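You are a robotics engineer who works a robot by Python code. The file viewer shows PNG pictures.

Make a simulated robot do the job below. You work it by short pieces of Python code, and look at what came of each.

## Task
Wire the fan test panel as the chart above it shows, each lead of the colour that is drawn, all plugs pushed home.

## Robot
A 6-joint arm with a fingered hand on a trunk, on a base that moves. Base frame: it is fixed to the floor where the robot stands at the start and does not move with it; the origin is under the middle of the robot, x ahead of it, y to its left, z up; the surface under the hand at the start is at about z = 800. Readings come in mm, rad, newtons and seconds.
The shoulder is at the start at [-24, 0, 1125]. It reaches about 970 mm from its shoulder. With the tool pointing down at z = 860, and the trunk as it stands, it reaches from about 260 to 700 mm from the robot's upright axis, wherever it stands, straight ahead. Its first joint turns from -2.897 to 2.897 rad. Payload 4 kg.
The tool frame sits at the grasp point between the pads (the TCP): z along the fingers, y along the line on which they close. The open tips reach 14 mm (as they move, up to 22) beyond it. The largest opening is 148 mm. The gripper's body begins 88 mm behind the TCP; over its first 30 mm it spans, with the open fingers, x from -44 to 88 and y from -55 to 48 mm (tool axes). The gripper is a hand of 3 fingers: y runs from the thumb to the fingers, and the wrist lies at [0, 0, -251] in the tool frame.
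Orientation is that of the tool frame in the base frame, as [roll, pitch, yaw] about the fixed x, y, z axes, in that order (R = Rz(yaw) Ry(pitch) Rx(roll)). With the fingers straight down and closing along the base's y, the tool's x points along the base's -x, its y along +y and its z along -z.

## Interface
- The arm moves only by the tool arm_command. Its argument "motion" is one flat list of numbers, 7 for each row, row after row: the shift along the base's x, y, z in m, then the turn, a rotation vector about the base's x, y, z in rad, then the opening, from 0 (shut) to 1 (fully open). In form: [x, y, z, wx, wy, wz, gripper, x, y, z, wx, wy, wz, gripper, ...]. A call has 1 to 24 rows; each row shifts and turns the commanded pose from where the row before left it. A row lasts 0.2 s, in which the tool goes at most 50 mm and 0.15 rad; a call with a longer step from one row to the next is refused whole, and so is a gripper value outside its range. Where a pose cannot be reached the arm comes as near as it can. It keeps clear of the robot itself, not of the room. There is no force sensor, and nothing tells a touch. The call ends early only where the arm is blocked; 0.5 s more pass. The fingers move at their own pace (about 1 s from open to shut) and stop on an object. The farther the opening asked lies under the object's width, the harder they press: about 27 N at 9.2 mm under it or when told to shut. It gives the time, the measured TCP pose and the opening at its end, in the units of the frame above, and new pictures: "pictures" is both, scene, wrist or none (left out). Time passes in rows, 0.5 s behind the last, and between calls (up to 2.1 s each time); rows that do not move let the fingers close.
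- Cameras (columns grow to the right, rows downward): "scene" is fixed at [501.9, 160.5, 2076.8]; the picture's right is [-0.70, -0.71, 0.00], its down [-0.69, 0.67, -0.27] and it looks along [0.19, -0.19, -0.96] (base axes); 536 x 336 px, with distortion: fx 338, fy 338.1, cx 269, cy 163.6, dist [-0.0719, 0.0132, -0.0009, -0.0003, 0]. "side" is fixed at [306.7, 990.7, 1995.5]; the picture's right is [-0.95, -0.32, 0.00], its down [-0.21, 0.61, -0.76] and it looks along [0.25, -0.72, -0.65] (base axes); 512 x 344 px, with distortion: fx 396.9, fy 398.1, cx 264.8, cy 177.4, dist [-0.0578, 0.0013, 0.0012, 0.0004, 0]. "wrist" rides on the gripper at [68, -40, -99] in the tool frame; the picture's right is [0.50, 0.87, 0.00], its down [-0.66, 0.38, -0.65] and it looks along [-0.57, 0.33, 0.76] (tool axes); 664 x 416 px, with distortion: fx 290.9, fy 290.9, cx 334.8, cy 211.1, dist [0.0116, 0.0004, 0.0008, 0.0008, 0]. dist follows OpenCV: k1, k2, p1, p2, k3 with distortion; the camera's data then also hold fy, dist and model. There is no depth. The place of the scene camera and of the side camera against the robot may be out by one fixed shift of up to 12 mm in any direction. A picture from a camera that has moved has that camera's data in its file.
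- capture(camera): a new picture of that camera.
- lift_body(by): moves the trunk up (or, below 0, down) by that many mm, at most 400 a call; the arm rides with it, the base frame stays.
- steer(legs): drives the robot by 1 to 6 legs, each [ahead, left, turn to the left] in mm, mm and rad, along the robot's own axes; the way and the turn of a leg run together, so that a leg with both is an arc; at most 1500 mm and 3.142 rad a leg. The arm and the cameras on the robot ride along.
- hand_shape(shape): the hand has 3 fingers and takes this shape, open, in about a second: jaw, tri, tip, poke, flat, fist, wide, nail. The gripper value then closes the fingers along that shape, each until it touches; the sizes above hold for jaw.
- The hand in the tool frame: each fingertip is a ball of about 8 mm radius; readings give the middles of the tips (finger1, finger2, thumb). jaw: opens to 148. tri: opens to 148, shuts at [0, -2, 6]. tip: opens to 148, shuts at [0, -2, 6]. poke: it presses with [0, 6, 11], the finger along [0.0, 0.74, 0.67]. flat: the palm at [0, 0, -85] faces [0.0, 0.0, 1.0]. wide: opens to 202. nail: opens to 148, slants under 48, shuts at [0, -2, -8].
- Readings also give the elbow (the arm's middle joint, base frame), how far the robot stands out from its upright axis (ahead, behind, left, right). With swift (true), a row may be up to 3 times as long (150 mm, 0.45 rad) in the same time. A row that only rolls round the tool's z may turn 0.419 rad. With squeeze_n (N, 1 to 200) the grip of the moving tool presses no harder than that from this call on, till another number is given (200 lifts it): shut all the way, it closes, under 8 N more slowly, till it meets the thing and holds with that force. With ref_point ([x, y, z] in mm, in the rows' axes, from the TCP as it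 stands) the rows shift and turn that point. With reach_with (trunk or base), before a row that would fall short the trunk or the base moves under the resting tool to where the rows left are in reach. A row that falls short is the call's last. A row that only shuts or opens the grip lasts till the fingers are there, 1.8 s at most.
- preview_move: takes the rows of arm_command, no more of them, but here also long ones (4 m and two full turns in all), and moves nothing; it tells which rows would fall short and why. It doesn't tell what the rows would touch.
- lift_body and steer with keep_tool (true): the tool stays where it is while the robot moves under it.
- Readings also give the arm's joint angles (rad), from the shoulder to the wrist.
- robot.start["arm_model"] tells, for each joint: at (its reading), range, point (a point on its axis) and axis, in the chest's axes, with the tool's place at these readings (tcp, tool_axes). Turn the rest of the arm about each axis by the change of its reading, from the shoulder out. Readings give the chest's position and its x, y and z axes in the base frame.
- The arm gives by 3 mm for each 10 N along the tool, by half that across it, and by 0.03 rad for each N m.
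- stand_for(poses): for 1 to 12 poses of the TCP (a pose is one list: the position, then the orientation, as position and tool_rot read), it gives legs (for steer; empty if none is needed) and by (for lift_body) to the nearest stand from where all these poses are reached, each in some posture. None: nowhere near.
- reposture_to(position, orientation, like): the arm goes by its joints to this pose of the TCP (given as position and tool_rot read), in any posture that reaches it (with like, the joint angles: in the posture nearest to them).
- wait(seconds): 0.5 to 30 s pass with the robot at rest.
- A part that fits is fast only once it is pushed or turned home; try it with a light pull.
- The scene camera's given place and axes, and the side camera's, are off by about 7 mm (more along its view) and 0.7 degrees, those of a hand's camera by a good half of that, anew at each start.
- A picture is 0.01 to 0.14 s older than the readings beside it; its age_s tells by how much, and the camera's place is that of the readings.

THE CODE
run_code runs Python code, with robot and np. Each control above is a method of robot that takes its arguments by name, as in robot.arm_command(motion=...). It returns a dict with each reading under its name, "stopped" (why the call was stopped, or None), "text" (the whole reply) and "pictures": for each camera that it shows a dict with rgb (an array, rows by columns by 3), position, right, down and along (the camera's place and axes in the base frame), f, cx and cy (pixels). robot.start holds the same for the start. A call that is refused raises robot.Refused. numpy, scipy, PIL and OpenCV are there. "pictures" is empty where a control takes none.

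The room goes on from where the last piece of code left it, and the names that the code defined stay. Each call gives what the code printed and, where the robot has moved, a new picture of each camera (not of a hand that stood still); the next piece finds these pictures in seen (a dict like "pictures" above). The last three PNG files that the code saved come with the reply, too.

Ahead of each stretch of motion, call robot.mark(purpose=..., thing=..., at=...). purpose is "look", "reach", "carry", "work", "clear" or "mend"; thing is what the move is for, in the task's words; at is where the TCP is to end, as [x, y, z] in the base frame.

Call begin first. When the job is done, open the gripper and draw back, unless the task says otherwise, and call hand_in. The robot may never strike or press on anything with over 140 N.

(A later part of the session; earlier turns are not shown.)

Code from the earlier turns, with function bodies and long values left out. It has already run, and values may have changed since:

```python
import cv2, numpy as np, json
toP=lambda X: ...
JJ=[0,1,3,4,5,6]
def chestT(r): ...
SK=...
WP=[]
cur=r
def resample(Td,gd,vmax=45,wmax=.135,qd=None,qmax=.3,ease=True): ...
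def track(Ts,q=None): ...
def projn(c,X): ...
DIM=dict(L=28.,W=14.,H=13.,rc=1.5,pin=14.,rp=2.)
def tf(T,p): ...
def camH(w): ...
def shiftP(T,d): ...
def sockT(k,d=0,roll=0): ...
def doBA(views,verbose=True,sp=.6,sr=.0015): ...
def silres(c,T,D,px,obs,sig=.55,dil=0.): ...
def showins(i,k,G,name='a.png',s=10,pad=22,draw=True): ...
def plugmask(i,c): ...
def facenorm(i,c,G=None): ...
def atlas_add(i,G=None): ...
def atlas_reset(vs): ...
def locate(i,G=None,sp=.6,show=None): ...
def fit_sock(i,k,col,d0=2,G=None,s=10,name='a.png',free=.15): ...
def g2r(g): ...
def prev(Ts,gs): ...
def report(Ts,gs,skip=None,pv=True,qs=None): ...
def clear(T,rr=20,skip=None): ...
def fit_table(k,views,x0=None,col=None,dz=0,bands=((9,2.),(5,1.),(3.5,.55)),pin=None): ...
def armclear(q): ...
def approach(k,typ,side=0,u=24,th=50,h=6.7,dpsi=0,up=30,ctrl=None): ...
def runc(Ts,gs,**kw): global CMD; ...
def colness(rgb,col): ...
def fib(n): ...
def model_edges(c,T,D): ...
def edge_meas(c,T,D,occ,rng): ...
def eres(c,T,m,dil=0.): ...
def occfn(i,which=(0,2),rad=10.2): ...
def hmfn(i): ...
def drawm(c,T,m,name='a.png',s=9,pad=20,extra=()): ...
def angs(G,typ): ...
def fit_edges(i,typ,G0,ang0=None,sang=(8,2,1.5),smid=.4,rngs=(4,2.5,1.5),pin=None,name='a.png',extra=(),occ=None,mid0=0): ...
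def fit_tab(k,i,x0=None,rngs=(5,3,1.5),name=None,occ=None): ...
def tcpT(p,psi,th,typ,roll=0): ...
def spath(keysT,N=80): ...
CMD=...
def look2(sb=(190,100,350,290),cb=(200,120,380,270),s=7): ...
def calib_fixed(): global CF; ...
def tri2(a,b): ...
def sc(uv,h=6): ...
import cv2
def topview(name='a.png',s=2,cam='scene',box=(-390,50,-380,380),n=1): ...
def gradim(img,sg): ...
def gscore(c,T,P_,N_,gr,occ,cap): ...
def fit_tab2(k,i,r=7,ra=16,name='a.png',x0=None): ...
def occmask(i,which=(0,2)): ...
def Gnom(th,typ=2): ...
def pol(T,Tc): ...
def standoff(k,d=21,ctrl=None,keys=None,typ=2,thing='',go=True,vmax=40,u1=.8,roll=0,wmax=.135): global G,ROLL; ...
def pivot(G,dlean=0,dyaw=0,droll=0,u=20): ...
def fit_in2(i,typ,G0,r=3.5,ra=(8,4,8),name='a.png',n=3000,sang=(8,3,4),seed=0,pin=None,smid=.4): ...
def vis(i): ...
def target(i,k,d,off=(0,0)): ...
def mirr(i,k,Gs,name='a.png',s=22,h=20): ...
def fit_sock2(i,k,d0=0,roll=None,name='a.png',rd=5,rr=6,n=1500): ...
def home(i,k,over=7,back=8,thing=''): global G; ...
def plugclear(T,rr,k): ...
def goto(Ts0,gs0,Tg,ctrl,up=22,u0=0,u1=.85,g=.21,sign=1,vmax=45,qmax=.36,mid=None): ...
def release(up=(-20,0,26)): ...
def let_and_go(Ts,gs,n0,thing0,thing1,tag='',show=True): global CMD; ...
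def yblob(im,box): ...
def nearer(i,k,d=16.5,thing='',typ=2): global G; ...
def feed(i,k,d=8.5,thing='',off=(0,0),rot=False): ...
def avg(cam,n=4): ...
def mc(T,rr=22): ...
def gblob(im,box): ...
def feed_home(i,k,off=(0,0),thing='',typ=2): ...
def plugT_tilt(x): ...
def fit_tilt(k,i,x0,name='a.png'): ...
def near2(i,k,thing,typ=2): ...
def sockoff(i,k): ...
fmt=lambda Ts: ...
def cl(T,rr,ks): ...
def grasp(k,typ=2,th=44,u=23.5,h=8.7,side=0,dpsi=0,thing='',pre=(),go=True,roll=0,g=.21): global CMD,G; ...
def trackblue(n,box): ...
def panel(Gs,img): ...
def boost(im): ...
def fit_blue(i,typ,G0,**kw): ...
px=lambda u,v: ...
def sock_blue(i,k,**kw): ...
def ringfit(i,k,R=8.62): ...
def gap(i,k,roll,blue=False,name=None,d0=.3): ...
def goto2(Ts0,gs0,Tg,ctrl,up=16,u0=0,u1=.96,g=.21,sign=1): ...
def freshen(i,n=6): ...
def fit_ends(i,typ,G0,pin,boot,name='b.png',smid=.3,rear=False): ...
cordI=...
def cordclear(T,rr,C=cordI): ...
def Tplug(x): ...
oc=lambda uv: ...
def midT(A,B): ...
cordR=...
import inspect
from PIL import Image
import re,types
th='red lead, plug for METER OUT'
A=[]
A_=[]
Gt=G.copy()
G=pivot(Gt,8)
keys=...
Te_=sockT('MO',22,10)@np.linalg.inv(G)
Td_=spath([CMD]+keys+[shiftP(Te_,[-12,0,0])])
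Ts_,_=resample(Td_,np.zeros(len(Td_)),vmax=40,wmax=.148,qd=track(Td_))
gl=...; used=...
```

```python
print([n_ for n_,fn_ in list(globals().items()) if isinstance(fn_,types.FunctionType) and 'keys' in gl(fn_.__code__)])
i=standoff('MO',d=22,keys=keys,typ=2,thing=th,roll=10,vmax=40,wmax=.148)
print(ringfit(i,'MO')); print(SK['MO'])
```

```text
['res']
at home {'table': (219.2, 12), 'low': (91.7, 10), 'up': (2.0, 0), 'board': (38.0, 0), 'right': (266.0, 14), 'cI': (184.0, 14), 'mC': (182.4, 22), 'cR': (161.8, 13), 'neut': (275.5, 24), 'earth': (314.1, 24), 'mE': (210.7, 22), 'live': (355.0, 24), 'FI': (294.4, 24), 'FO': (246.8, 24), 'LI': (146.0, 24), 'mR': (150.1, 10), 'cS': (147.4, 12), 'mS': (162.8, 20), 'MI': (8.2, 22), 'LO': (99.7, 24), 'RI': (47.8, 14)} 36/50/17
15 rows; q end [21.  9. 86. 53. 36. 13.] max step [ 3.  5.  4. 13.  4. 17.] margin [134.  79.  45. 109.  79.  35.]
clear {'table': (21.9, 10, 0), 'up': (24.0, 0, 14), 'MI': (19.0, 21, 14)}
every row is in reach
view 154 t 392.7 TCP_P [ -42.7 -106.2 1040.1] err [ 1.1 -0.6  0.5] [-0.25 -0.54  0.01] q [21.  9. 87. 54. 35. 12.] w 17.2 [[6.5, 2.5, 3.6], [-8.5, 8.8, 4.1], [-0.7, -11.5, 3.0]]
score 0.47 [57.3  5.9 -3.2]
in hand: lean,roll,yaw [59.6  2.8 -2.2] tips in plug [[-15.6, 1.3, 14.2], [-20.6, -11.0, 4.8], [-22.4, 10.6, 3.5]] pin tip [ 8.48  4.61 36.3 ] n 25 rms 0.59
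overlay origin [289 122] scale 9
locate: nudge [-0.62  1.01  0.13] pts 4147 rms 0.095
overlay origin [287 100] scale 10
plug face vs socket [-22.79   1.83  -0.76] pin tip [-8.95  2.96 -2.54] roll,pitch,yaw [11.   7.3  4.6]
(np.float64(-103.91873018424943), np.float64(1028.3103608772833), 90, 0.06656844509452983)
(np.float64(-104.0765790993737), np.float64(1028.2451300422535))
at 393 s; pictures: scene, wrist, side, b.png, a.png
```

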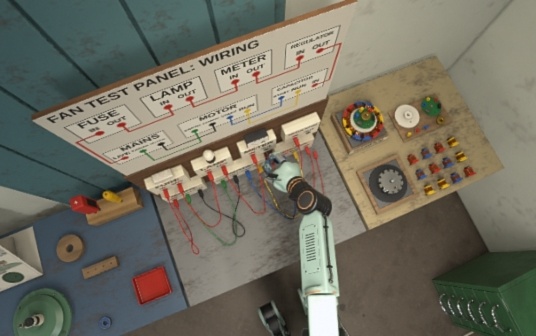

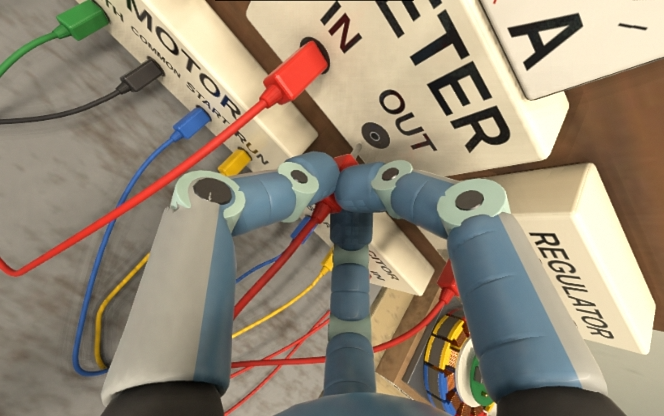

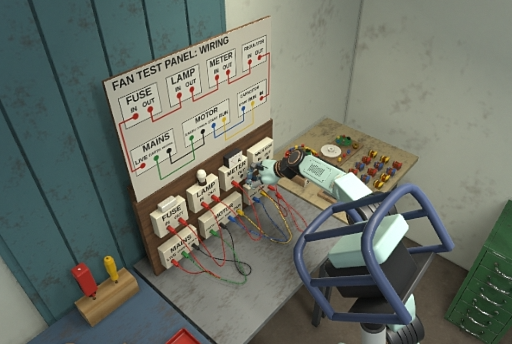

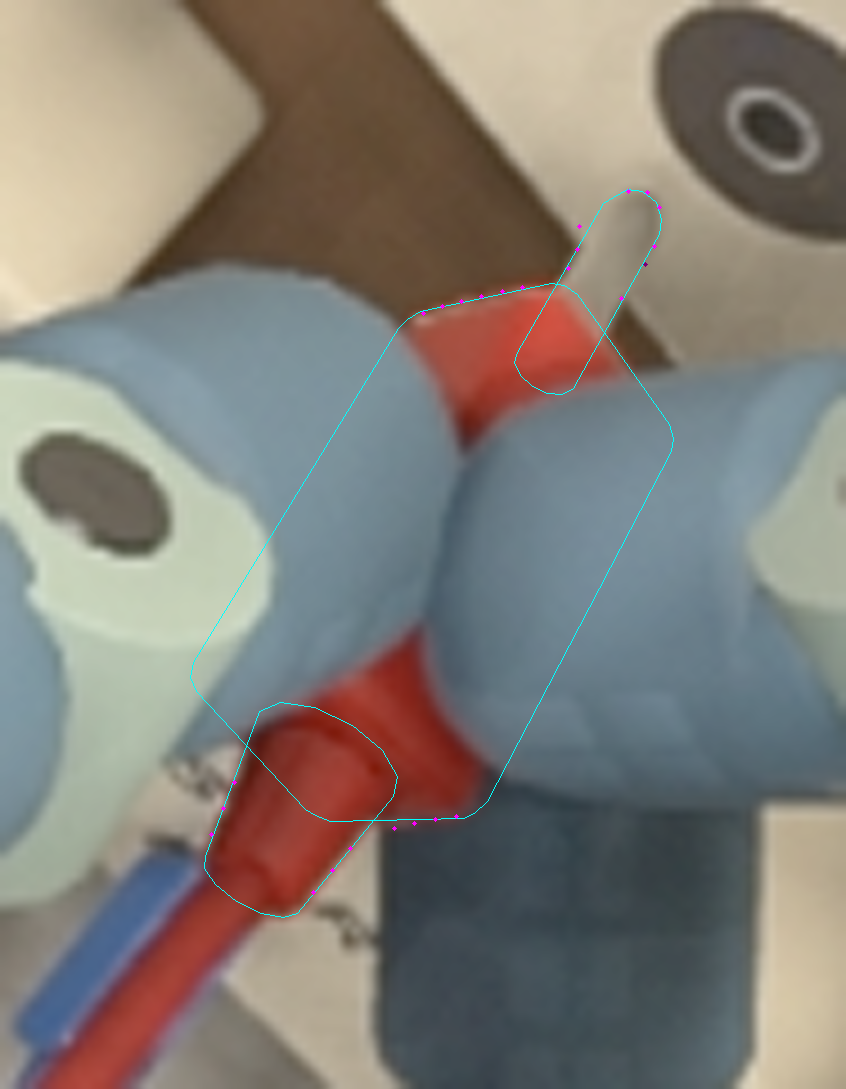

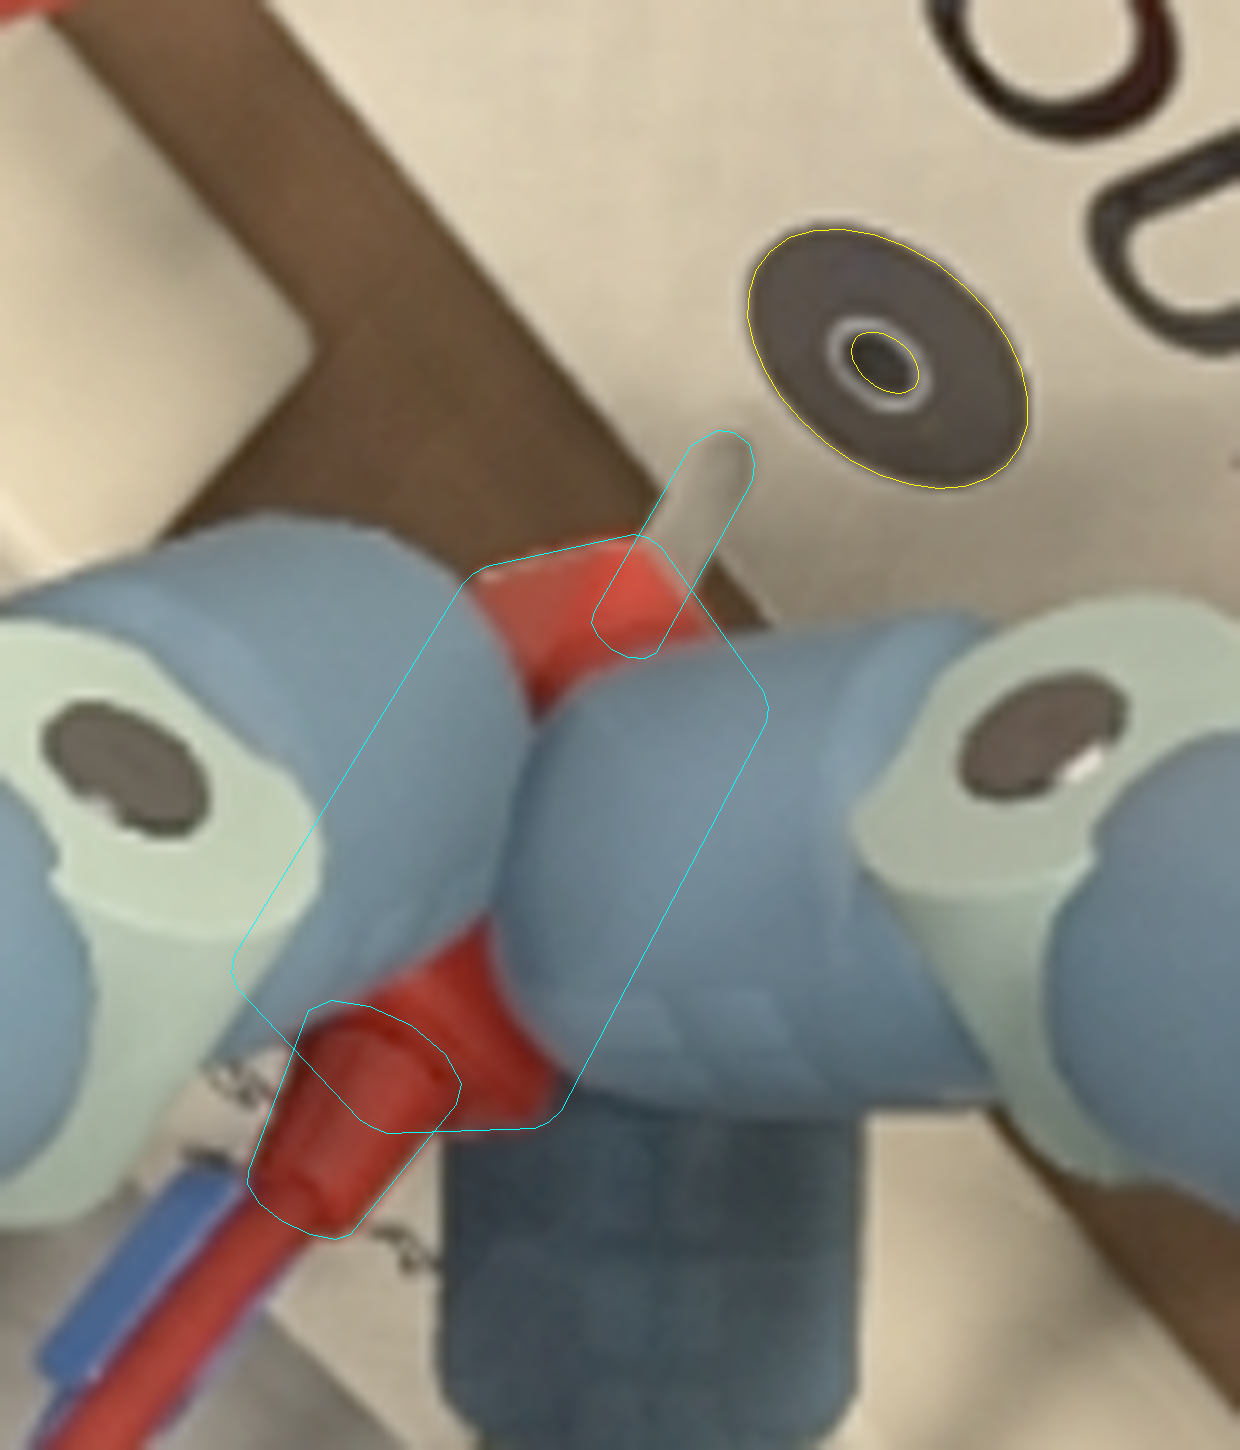

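```python
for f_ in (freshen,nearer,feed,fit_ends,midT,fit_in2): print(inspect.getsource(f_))
Gp=G.copy()
freshen(i)
G2_=fit_in2(i,2,G,r=2,ra=(6,3,5),name='b.png')
for g_ in (Gp,G2_):
    E_=np.linalg.inv(sockT('MO'))@vis(i)@g_; print(np.round(tf(E_,[14,0,0]),2))
    Th_=sockT('MO',0,10)@np.linalg.inv(g_); c_=clear(Th_,14); print({k:v for k,v in c_.items() if v[0]<25},pol(Th_,chestT(cur)))
```

```text
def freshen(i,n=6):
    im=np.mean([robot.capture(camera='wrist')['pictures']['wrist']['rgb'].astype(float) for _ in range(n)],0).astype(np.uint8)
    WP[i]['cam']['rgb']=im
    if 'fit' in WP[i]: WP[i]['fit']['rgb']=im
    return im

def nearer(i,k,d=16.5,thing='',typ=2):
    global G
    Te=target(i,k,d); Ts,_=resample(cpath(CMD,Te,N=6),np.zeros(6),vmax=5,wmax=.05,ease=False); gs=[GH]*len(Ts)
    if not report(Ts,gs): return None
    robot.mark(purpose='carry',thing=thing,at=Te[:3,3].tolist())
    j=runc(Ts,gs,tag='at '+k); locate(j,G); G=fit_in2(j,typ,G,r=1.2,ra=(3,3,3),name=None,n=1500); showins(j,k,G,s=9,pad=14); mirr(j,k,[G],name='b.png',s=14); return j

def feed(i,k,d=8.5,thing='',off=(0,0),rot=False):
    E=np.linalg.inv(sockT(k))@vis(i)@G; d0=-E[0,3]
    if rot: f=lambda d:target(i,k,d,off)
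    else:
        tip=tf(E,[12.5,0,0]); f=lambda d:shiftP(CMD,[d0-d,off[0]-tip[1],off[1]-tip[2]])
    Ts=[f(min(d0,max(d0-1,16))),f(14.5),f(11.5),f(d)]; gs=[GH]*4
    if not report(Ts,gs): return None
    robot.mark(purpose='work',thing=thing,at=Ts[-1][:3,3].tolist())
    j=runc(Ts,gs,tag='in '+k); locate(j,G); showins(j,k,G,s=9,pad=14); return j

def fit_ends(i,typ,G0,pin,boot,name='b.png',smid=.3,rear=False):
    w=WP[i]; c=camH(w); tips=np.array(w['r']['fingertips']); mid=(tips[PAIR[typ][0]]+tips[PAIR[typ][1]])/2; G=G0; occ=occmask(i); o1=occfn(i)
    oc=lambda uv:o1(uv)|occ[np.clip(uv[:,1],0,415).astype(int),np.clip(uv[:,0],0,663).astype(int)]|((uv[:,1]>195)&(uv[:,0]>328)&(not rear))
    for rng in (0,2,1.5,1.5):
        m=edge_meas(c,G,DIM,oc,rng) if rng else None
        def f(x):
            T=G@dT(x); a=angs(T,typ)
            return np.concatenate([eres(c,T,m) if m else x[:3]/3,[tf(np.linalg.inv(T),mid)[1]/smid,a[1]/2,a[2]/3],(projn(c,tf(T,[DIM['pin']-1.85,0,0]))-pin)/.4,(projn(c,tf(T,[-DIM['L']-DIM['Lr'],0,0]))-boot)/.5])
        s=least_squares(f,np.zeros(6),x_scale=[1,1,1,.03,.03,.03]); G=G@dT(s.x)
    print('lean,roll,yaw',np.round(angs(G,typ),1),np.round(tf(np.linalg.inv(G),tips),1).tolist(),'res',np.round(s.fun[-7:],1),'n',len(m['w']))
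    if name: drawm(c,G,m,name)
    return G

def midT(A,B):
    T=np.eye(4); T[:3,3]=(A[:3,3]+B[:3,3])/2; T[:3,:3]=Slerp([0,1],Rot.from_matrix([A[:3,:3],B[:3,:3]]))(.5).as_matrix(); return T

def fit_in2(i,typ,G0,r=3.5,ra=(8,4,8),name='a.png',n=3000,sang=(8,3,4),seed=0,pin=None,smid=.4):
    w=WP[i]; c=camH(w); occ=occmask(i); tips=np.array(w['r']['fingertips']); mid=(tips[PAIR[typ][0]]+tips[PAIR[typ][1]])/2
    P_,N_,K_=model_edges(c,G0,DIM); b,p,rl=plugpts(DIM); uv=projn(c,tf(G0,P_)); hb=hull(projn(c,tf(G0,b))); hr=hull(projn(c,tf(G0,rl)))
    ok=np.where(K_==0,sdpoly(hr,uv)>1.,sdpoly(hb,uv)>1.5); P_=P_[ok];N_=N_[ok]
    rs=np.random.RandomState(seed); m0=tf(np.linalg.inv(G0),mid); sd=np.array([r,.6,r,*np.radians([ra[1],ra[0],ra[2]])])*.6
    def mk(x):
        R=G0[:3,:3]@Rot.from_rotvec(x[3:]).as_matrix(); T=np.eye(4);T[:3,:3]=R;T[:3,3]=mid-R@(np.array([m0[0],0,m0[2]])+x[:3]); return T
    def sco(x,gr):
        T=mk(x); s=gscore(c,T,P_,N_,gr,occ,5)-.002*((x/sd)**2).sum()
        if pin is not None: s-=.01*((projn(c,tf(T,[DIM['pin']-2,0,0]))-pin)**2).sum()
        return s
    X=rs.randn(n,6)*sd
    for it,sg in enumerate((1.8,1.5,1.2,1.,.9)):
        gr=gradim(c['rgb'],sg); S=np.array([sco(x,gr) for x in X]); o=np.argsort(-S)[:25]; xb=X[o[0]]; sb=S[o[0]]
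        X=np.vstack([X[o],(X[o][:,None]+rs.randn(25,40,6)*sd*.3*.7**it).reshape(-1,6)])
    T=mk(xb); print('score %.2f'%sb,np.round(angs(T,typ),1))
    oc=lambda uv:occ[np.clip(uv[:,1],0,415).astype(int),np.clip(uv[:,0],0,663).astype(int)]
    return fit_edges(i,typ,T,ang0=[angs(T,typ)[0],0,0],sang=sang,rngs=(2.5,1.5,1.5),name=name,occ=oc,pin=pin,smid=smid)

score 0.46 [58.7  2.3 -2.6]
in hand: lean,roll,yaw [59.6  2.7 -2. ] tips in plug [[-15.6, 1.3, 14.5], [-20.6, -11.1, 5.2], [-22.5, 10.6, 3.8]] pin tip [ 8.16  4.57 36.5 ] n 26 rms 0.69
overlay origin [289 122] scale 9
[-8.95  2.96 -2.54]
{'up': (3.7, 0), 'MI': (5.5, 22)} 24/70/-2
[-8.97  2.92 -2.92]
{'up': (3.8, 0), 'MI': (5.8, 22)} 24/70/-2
at 393 s; pictures: b.png
```

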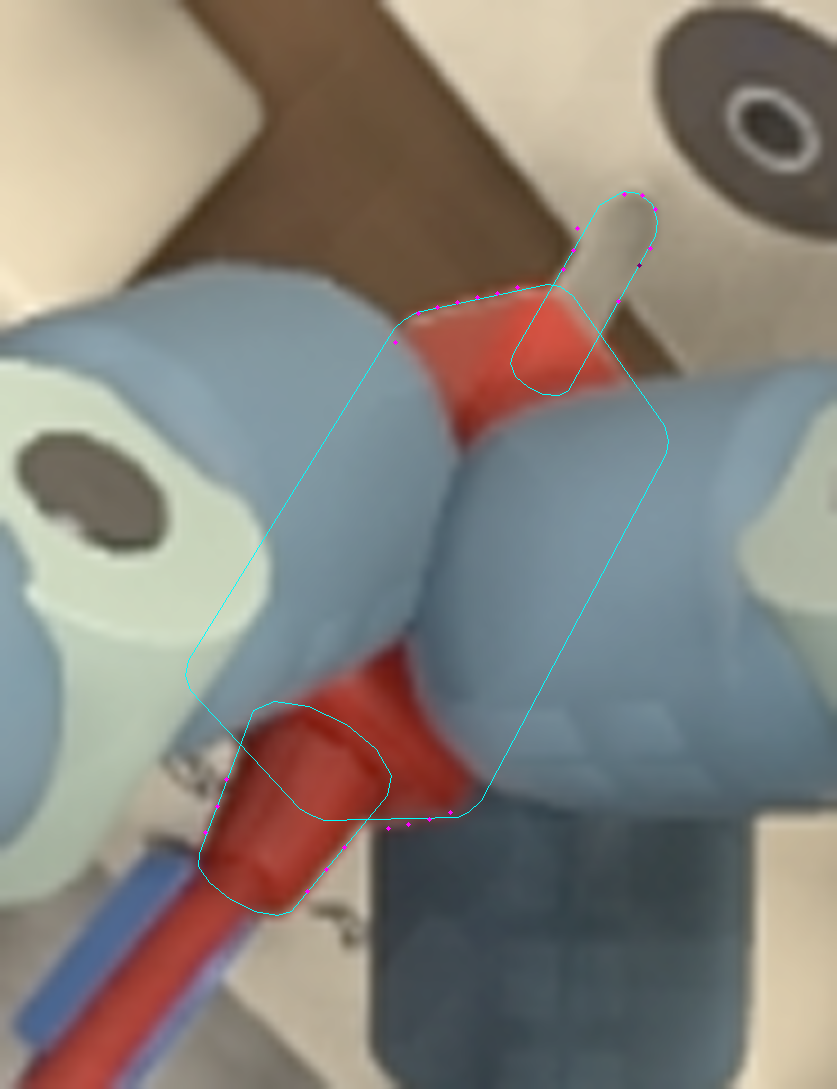

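```python
G=midT(Gp,G2_); ROLL=14
Th_=sockT('MO',0,14)@np.linalg.inv(G); c_=clear(Th_,14); print({k:v for k,v in c_.items() if v[0]<25},pol(Th_,chestT(cur)))
Gp=G.copy(); i=near2(i,'MO',th,2)
```

```text
{'up': (3.7, 0), 'MI': (6.6, 22)} 27/73/-1
4 rows; q end [21.  7. 94. 74. 27. -3.] max step [0. 0. 2. 6. 2. 5.] margin [143.  91.  53.  90.  82. 162.]
clear {'up': (20.6, 0, 3), 'MI': (14.1, 22, 3)}
every row is in reach
view 155 t 394.3 TCP_P [ -38.7 -106.3 1037.1] err [ 0.5 -0.1 -0.5] [-0.07 -0.29 -0.05] q [21.  7. 94. 75. 27. -4.] w 16.2 [[1.4, 0.5, 0.0], [-9.6, 7.3, 3.7], [0.7, -11.8, 4.7]]
locate: nudge [-0.39  0.82  0.47] pts 4315 rms 0.097
score 0.46 [62.4  3.  -0.9]
in hand: lean,roll,yaw [62.9 -0.2 -0.8] tips in plug [[-21.4, 0.8, 11.4], [-21.1, -10.6, 4.3], [-20.2, 11.1, 3.2]] pin tip [ 6.48  3.76 36.74] n 27 rms 0.70
overlay origin [294 112] scale 9
plug face vs socket [-17.59   0.87  -1.83] pin tip [-3.61  0.8  -2.71] roll,pitch,yaw [17.2  3.6 -0.3]
with the earlier fit [-2.88  0.41 -0.84]
at 394 s; pictures: scene, wrist, side, a.png, b.png
```

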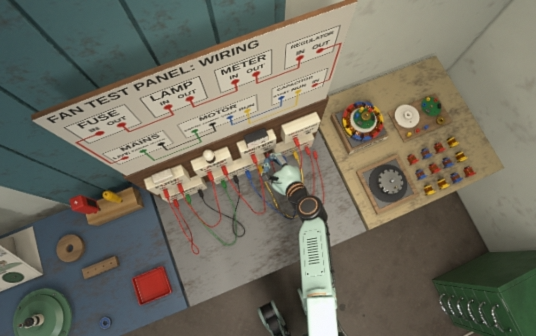

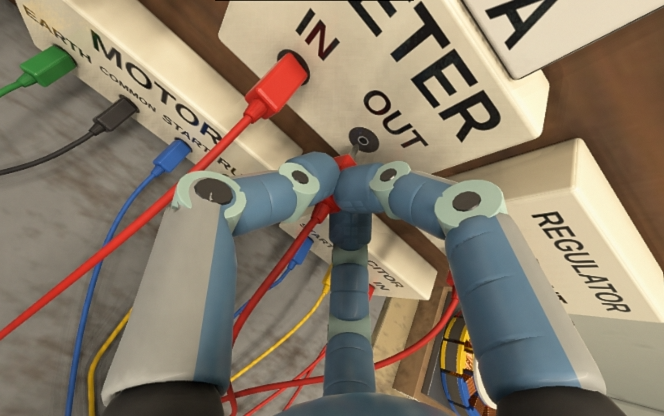

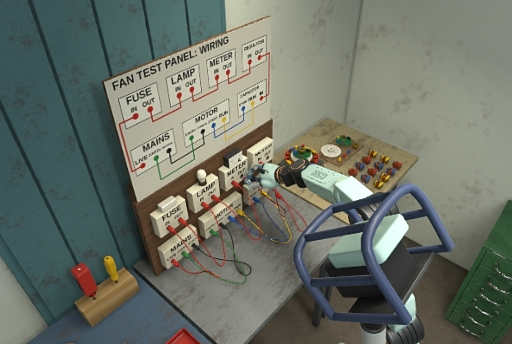

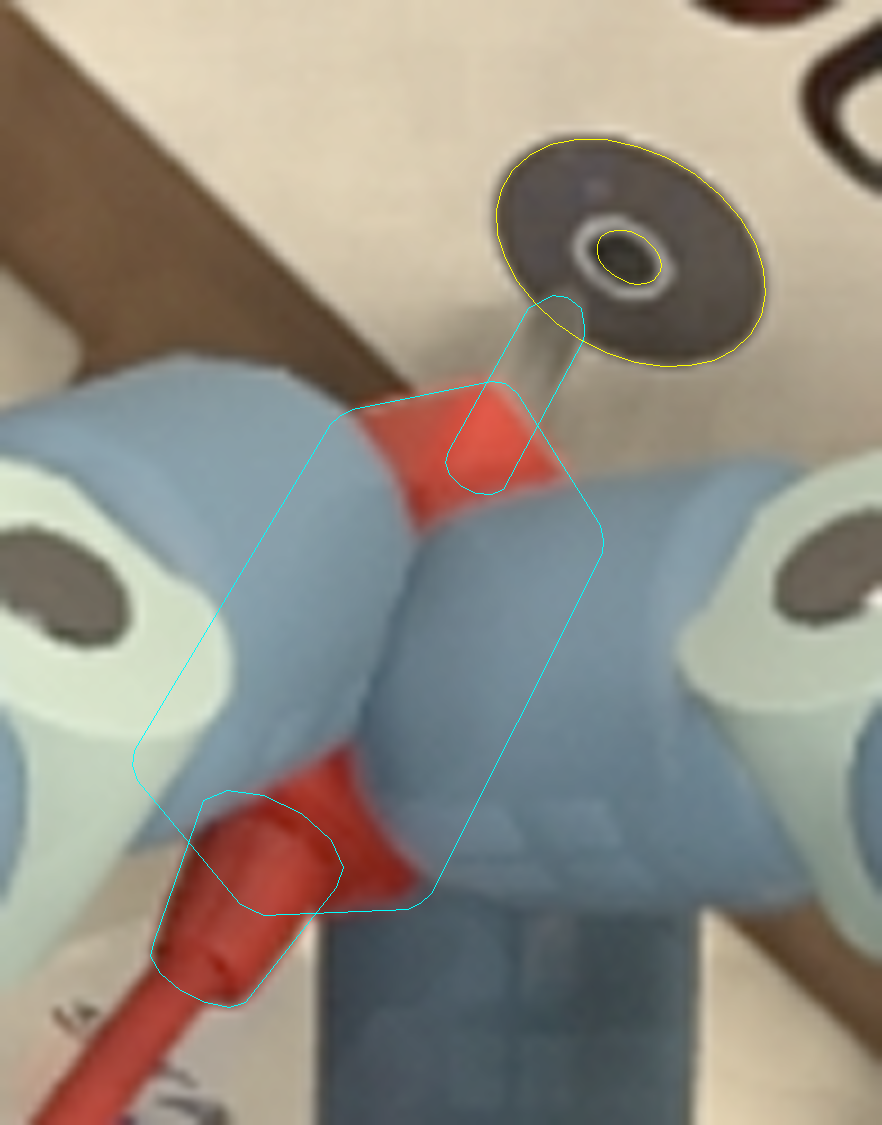

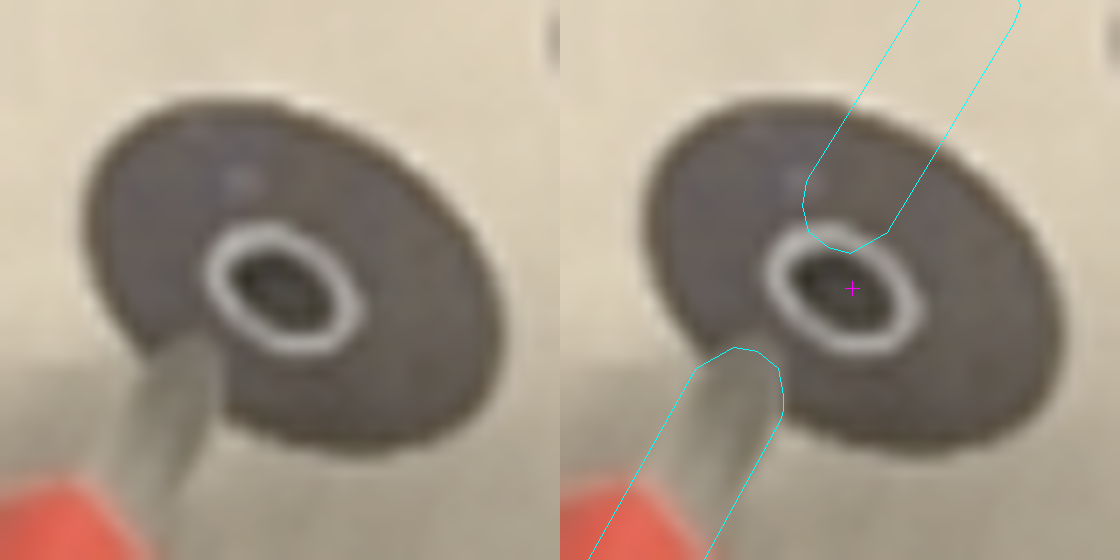

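```python
Gn=G.copy(); freshen(i,8)
def crop_(k_,box=(300,125,390,225),s_=9):
    im_=WP[k_]['cam']['rgb']; return np.ascontiguousarray(cv2.resize(im_[box[1]:box[3],box[0]:box[2]],None,fx=s_,fy=s_,interpolation=cv2.INTER_CUBIC))
A_=[crop_(i-1),crop_(i)]
for a_ in A_:
    for x_ in range(300,390,10):
        for y_ in range(130,225,10): cv2.circle(a_,(int((x_-300+.5)*9),int((y_-125+.5)*9)),1,(0,255,255),-1)
Image.fromarray(np.hstack(A_)).save('c.png')
Gs_=[fit_in2(i,2,g_,r=1.5,ra=(4,3,3),name='b.png',seed=sd_) for g_,sd_ in ((Gp,1),(Gn,2),(midT(Gp,Gn),3))]
for g_ in [Gp,Gn]+Gs_:
    E_=np.linalg.inv(sockT('MO'))@vis(i)@g_; c_=camH(WP[i]); print(np.round(tf(E_,[14,0,0]),2),np.round(projn(c_,tf(g_,[DIM['pin']-1.85,0,0])),1),np.round(projn(c_,tf(g_,[-DIM['L']-DIM['Lr'],0,0])),1))
print(ringfit(i,'MO'))
```

```text
score 0.46 [62.4  2.8 -0.9]
in hand: lean,roll,yaw [62.9  0.1 -0.8] tips in plug [[-21.5, 0.8, 11.4], [-21.1, -10.6, 4.2], [-20.2, 11.1, 3.2]] pin tip [ 6.47  3.77 36.76] n 28 rms 0.80
overlay origin [288 124] scale 9
score 0.47 [63.3  0.2 -0.4]
in hand: lean,roll,yaw [62.9 -0.2 -0.8] tips in plug [[-21.5, 0.9, 11.4], [-21.2, -10.6, 4.3], [-20.3, 11.1, 3.2]] pin tip [ 6.47  3.81 36.82] n 25 rms 0.71
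overlay origin [288 124] scale 9
score 0.47 [62.5  2.4 -0.8]
in hand: lean,roll,yaw [62.9  0.1 -0.8] tips in plug [[-21.5, 0.8, 11.4], [-21.1, -10.6, 4.2], [-20.2, 11.1, 3.2]] pin tip [ 6.47  3.77 36.76] n 28 rms 0.79
overlay origin [288 124] scale 9
[-2.88  0.41 -0.84] [358.3 146.2] [316.1 219.7]
[-3.61  0.8  -2.71] [355.1 147.9] [315.7 219.6]
[-3.6   0.79 -2.72] [355.1 147.9] [315.7 219.5]
[-3.54  0.75 -2.75] [355.2 147.9] [315.8 219.5]
[-3.6   0.79 -2.72] [355.1 147.9] [315.7 219.5]
(np.float64(-103.90854135262984), np.float64(1028.2235602543226), 85, 0.11567722340760336)
at 394 s; pictures: c.png, b.png
```

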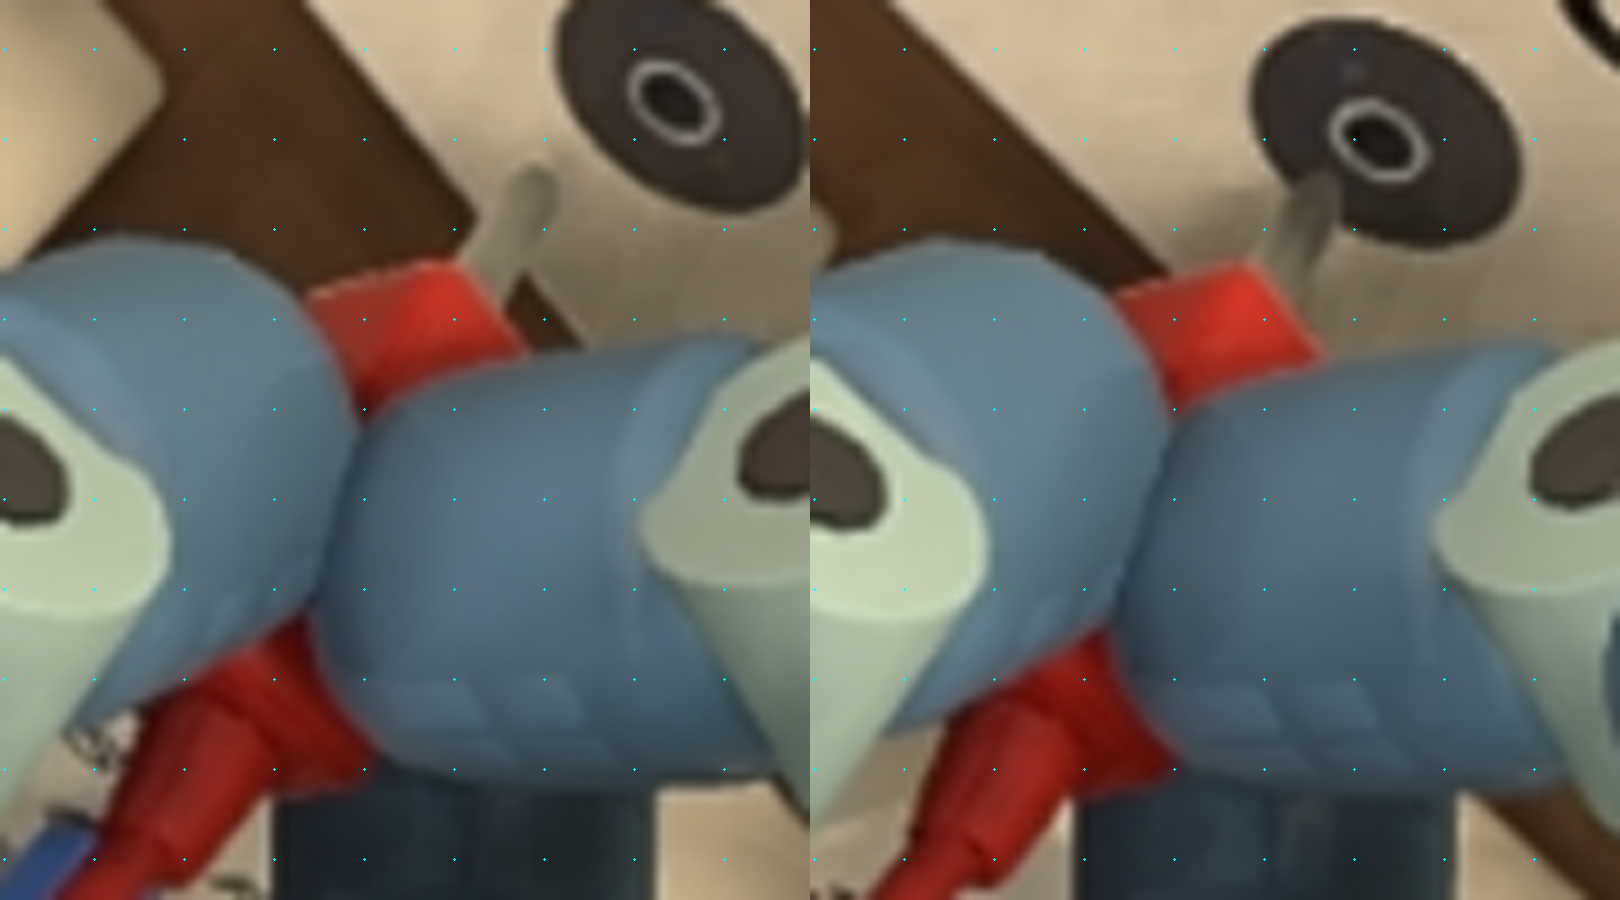

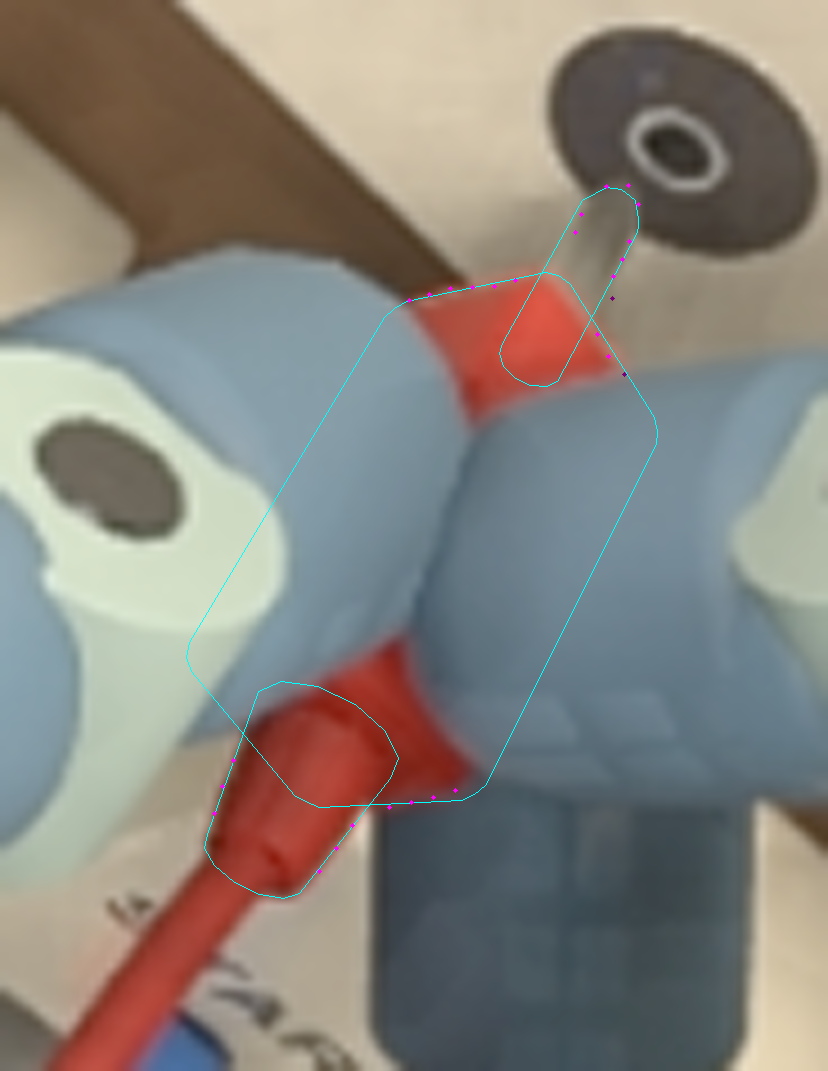

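```python
SK['MO']=(-103.95,1028.25)
G=fit_ends(i,2,Gs_[1],np.array([355.4,147.3]),np.array([315.9,219.8]),name='c.png')
E_=np.linalg.inv(sockT('MO'))@vis(i)@G; print(np.round(tf(E_,[14,0,0]),2))
assert np.linalg.norm(tf(E_,[14,0,0])-[-3.4,.8,-2.5])<.9
i=feed_home(i,'MO',(0,0),th,2)
```

```text
lean,roll,yaw [62.5 -0.2 -1.2] [[-21.1, 0.8, 11.3], [-20.9, -10.6, 4.2], [-19.9, 11.0, 3.1]] res [ 0.6 -0.1 -0.4 -0.2  0.8 -0.8  0.5] n 23
overlay origin [288 124] scale 9
[-3.8   0.83 -2.26]
4 rows; q end [20.  9. 91. 72. 27. -1.] max step [0. 0. 1. 2. 0. 2.] margin [143.  91.  54.  91.  87. 170.]
clear {'up': (11.3, 0, 3), 'MI': (9.8, 22, 3)}
every row is in reach
view 156 t 395.6 TCP_P [ -29.8 -106.7 1040.2] err [0.1 0.3 0.4] [-0.06 -0.3  -0.08] q [20.  9. 92. 73. 27. -1.] w 17.7 [[2.4, 1.4, -1.8], [-9.6, 7.3, 3.7], [-0.2, -12.1, 3.2]]
locate: nudge [0.09 0.77 0.3 ] pts 3700 rms 0.096
overlay origin [294 126] scale 9
plug face vs socket [-8.38  0.42  1.39] pin tip [5.6  0.39 0.63] roll,pitch,yaw [17.3  3.1 -0.1]
score 0.44 [62.3 -0.1 -1.2]
in hand: lean,roll,yaw [60.7  4.3 -2.7] tips in plug [[-21.5, -0.1, 13.7], [-20.8, -10.6, 3.7], [-21.0, 11.0, 4.2]] pin tip [ 7.37  3.38 35.82] n 25 rms 0.75
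lag 0.1 face now [-8.7  0.5  1.6]
7 rows; q end [20. 10. 90. 71. 27.  1.] max step [0. 1. 1. 2. 0. 2.] margin [144.  93.  57.  93.  88. 170.]
clear {'up': (-4.0, 0, 2), 'board': (32.0, 0, 2), 'MI': (5.5, 23, 2)}
every row is in reach
view 157 t 397.7 TCP_P [ -22.  -106.4 1042. ] err [1.  0.6 2.3] [-0.13 -0.39 -0.11] q [20. 10. 90. 72. 27.  0.] w 8.8 [[7.3, 3.8, 3.9], [-5.4, 9.0, 4.8], [-0.3, -12.9, 5.7]]
locate: nudge [0.1  0.57 0.29] pts 3047 rms 0.094
by the hand [-0.6  0.5  3.2]
plug in MO gap 1.12 off 0.26 -0.13 roll 15.0 pitch -1.3 yaw -0.2 n 17 rms 0.62
overlay origin [282 126] scale 9
at 398 s; pictures: scene, wrist, side, c.png, a.png
```

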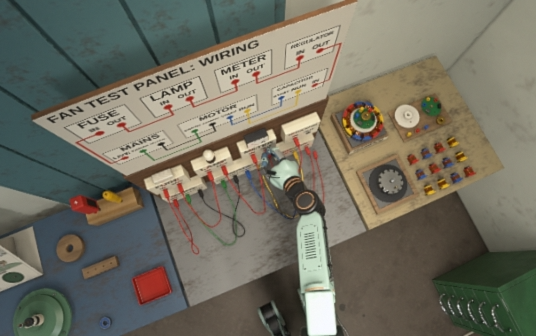

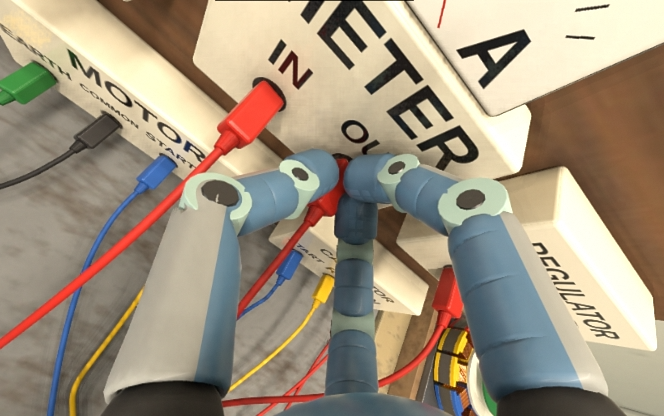

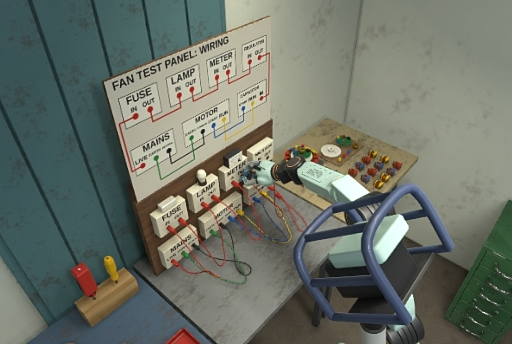

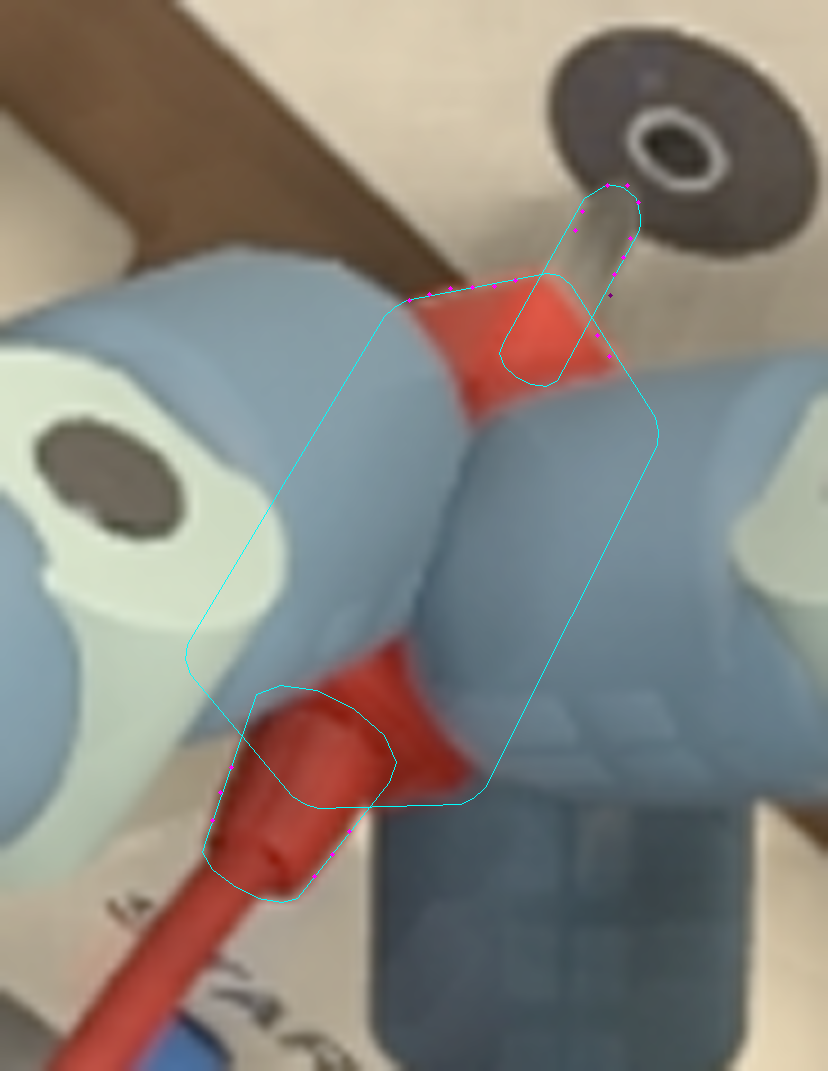

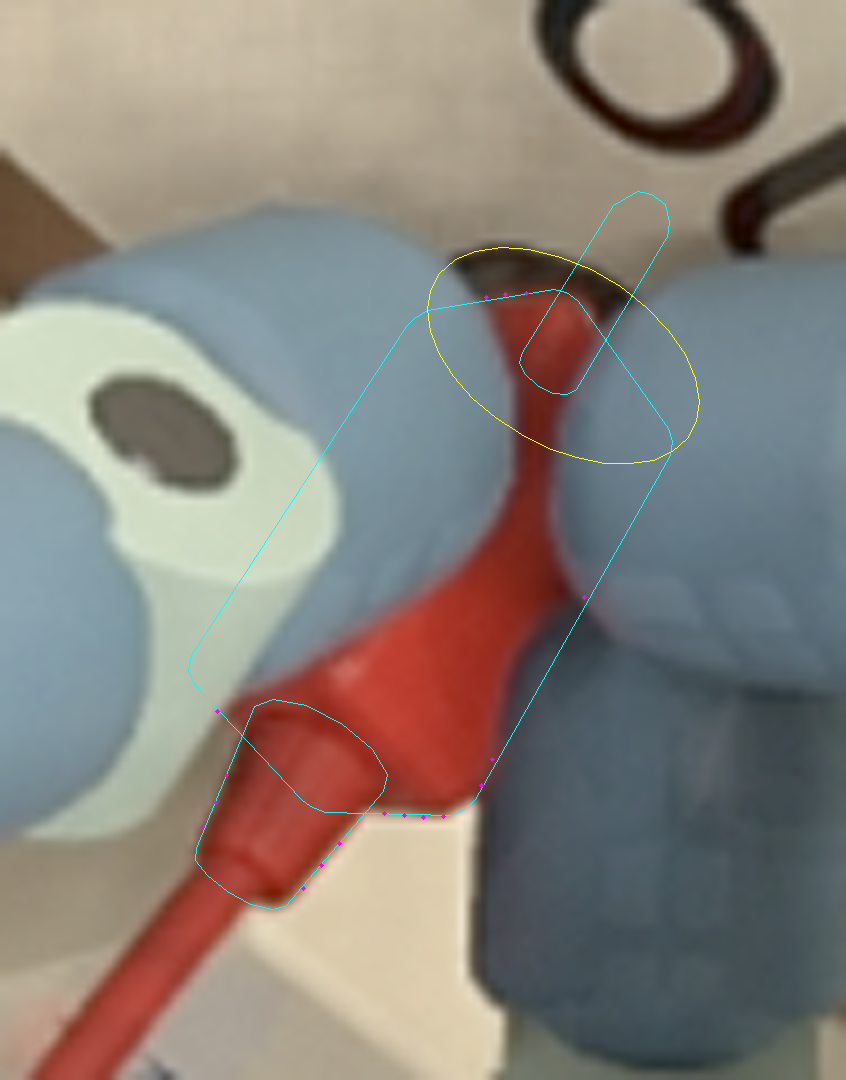

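```python
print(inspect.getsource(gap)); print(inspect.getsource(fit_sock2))
freshen(i,8); locate(i,G)
gap(i,'MO',15,False,'b.png')
gap(i,'MO',17,True,'c.png')
Image.fromarray(np.hstack([crop_(i-1),crop_(i)])).save('a.png')
```

```text
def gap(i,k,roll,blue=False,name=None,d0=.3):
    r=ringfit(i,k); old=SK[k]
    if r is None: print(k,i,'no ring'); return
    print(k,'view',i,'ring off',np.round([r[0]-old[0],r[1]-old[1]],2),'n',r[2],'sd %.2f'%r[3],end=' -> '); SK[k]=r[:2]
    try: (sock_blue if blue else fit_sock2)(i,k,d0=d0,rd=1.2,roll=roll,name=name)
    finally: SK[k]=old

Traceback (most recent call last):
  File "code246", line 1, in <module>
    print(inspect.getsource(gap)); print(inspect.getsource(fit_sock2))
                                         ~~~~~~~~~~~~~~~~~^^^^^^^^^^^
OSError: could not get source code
at 398 s; pictures: none, as the robot has not moved
```

```python
freshen(i,8); locate(i,G)
gap(i,'MO',15,False,'b.png')
gap(i,'MO',17,False,'c.png',d0=1.5)
Image.fromarray(np.hstack([crop_(i-1),crop_(i)])).save('a.png')
print([(k_,w_['tag'],w_['r']['grip_width'],w_['r']['fingertips']) for k_,w_ in enumerate(WP) if w_['tag'].startswith('home')])
```

```text
locate: nudge [0.1  0.58 0.29] pts 3038 rms 0.094
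MO view 157 ring off [ 0.09 -0.03] n 21 sd 0.11 -> plug in MO gap 1.11 off 0.22 -0.08 roll 16.5 pitch -1.2 yaw -0.1 n 17 rms 0.64
overlay origin [282 126] scale 9
MO view 157 ring off [ 0.09 -0.03] n 21 sd 0.11 -> plug in MO gap 1.10 off 0.23 -0.10 roll 16.6 pitch -1.2 yaw -0.1 n 18 rms 0.63
overlay origin [282 126] scale 9
[(11, 'home cI', 6.7, [[10.2, 3.3, 4.9], [-12.0, 4.5, 4.9], [0.7, -2.0, 1.8]]), (12, 'home2 cI', 6.9, [[10.2, 3.3, 4.9], [-12.0, 4.5, 4.9], [0.5, -2.3, 2.3]]), (36, 'home mC', 14.8, [[2.2, 0.7, -0.5], [-9.9, 8.0, 3.9], [0.4, -12.9, 4.5]]), (45, 'home cR', 15.6, [[1.1, 0.2, -0.8], [-11.3, 5.6, 4.6], [0.4, -13.1, 3.7]]), (54, 'home neut', 15.7, [[1.0, 0.8, -2.1], [-10.4, 8.0, 3.5], [0.1, -12.2, 4.0]]), (63, 'home earth', 18.6, [[10.5, 4.0, 2.3], [-11.1, 1.5, 2.2], [0.8, -6.3, -0.3]]), (71, 'home mE', 13.1, [[11.0, 5.6, 5.6], [-12.6, 4.6, 5.4], [0.3, -10.3, 3.3]]), (78, 'home live', 16.2, [[1.7, 0.7, 0.7], [-9.6, 7.8, 3.9], [-0.5, -12.0, 3.2]]), (86, 'home FI', 18.9, [[0.5, -0.8, -2.2], [-10.0, 7.8, 3.0], [-0.3, -13.3, 3.6]]), (95, 'home FO', 17.3, [[1.7, 0.8, -0.8], [-9.2, 7.6, 3.7], [-0.3, -12.1, 3.4]]), (103, 'home LI', 14.8, [[0.9, -0.5, -0.5], [-11.7, 6.9, 5.1], [0.0, -11.9, 4.6]]), (110, 'home mR', 16.9, [[2.2, 1.0, -1.3], [-11.1, 7.6, 4.6], [0.2, -13.1, 4.7]]), (119, 'home cS', 17.0, [[1.5, 0.7, -0.8], [-10.4, 8.1, 3.3], [0.4, -11.9, 3.6]]), (120, 'home cS again', 16.8, [[0.9, -0.1, -1.2], [-10.0, 6.6, 4.2], [-0.5, -12.0, 3.6]]), (127, 'home mS', 12.1, [[2.0, 0.9, 0.4], [-10.0, 9.2, 4.5], [-0.4, -11.9, 5.6]]), (135, 'home MI', 19.4, [[1.6, -0.1, -1.9], [-11.3, 6.9, 3.1], [-0.6, -12.8, 3.3]]), (142, 'home LO', 15.4, [[1.8, 1.8, -1.3], [-10.2, 8.9, 4.7], [-0.1, -12.0, 4.5]]), (150, 'home RI', 17.8, [[1.0, 1.6, -1.4], [-10.9, 8.3, 3.9], [-0.1, -11.9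, 3.1]]), (157, 'home MO', 8.8, [[7.3, 3.8, 3.9], [-5.4, 9.0, 4.8], [-0.3, -12.9, 5.7]])]
at 398 s; pictures: b.png, c.png, a.png
```

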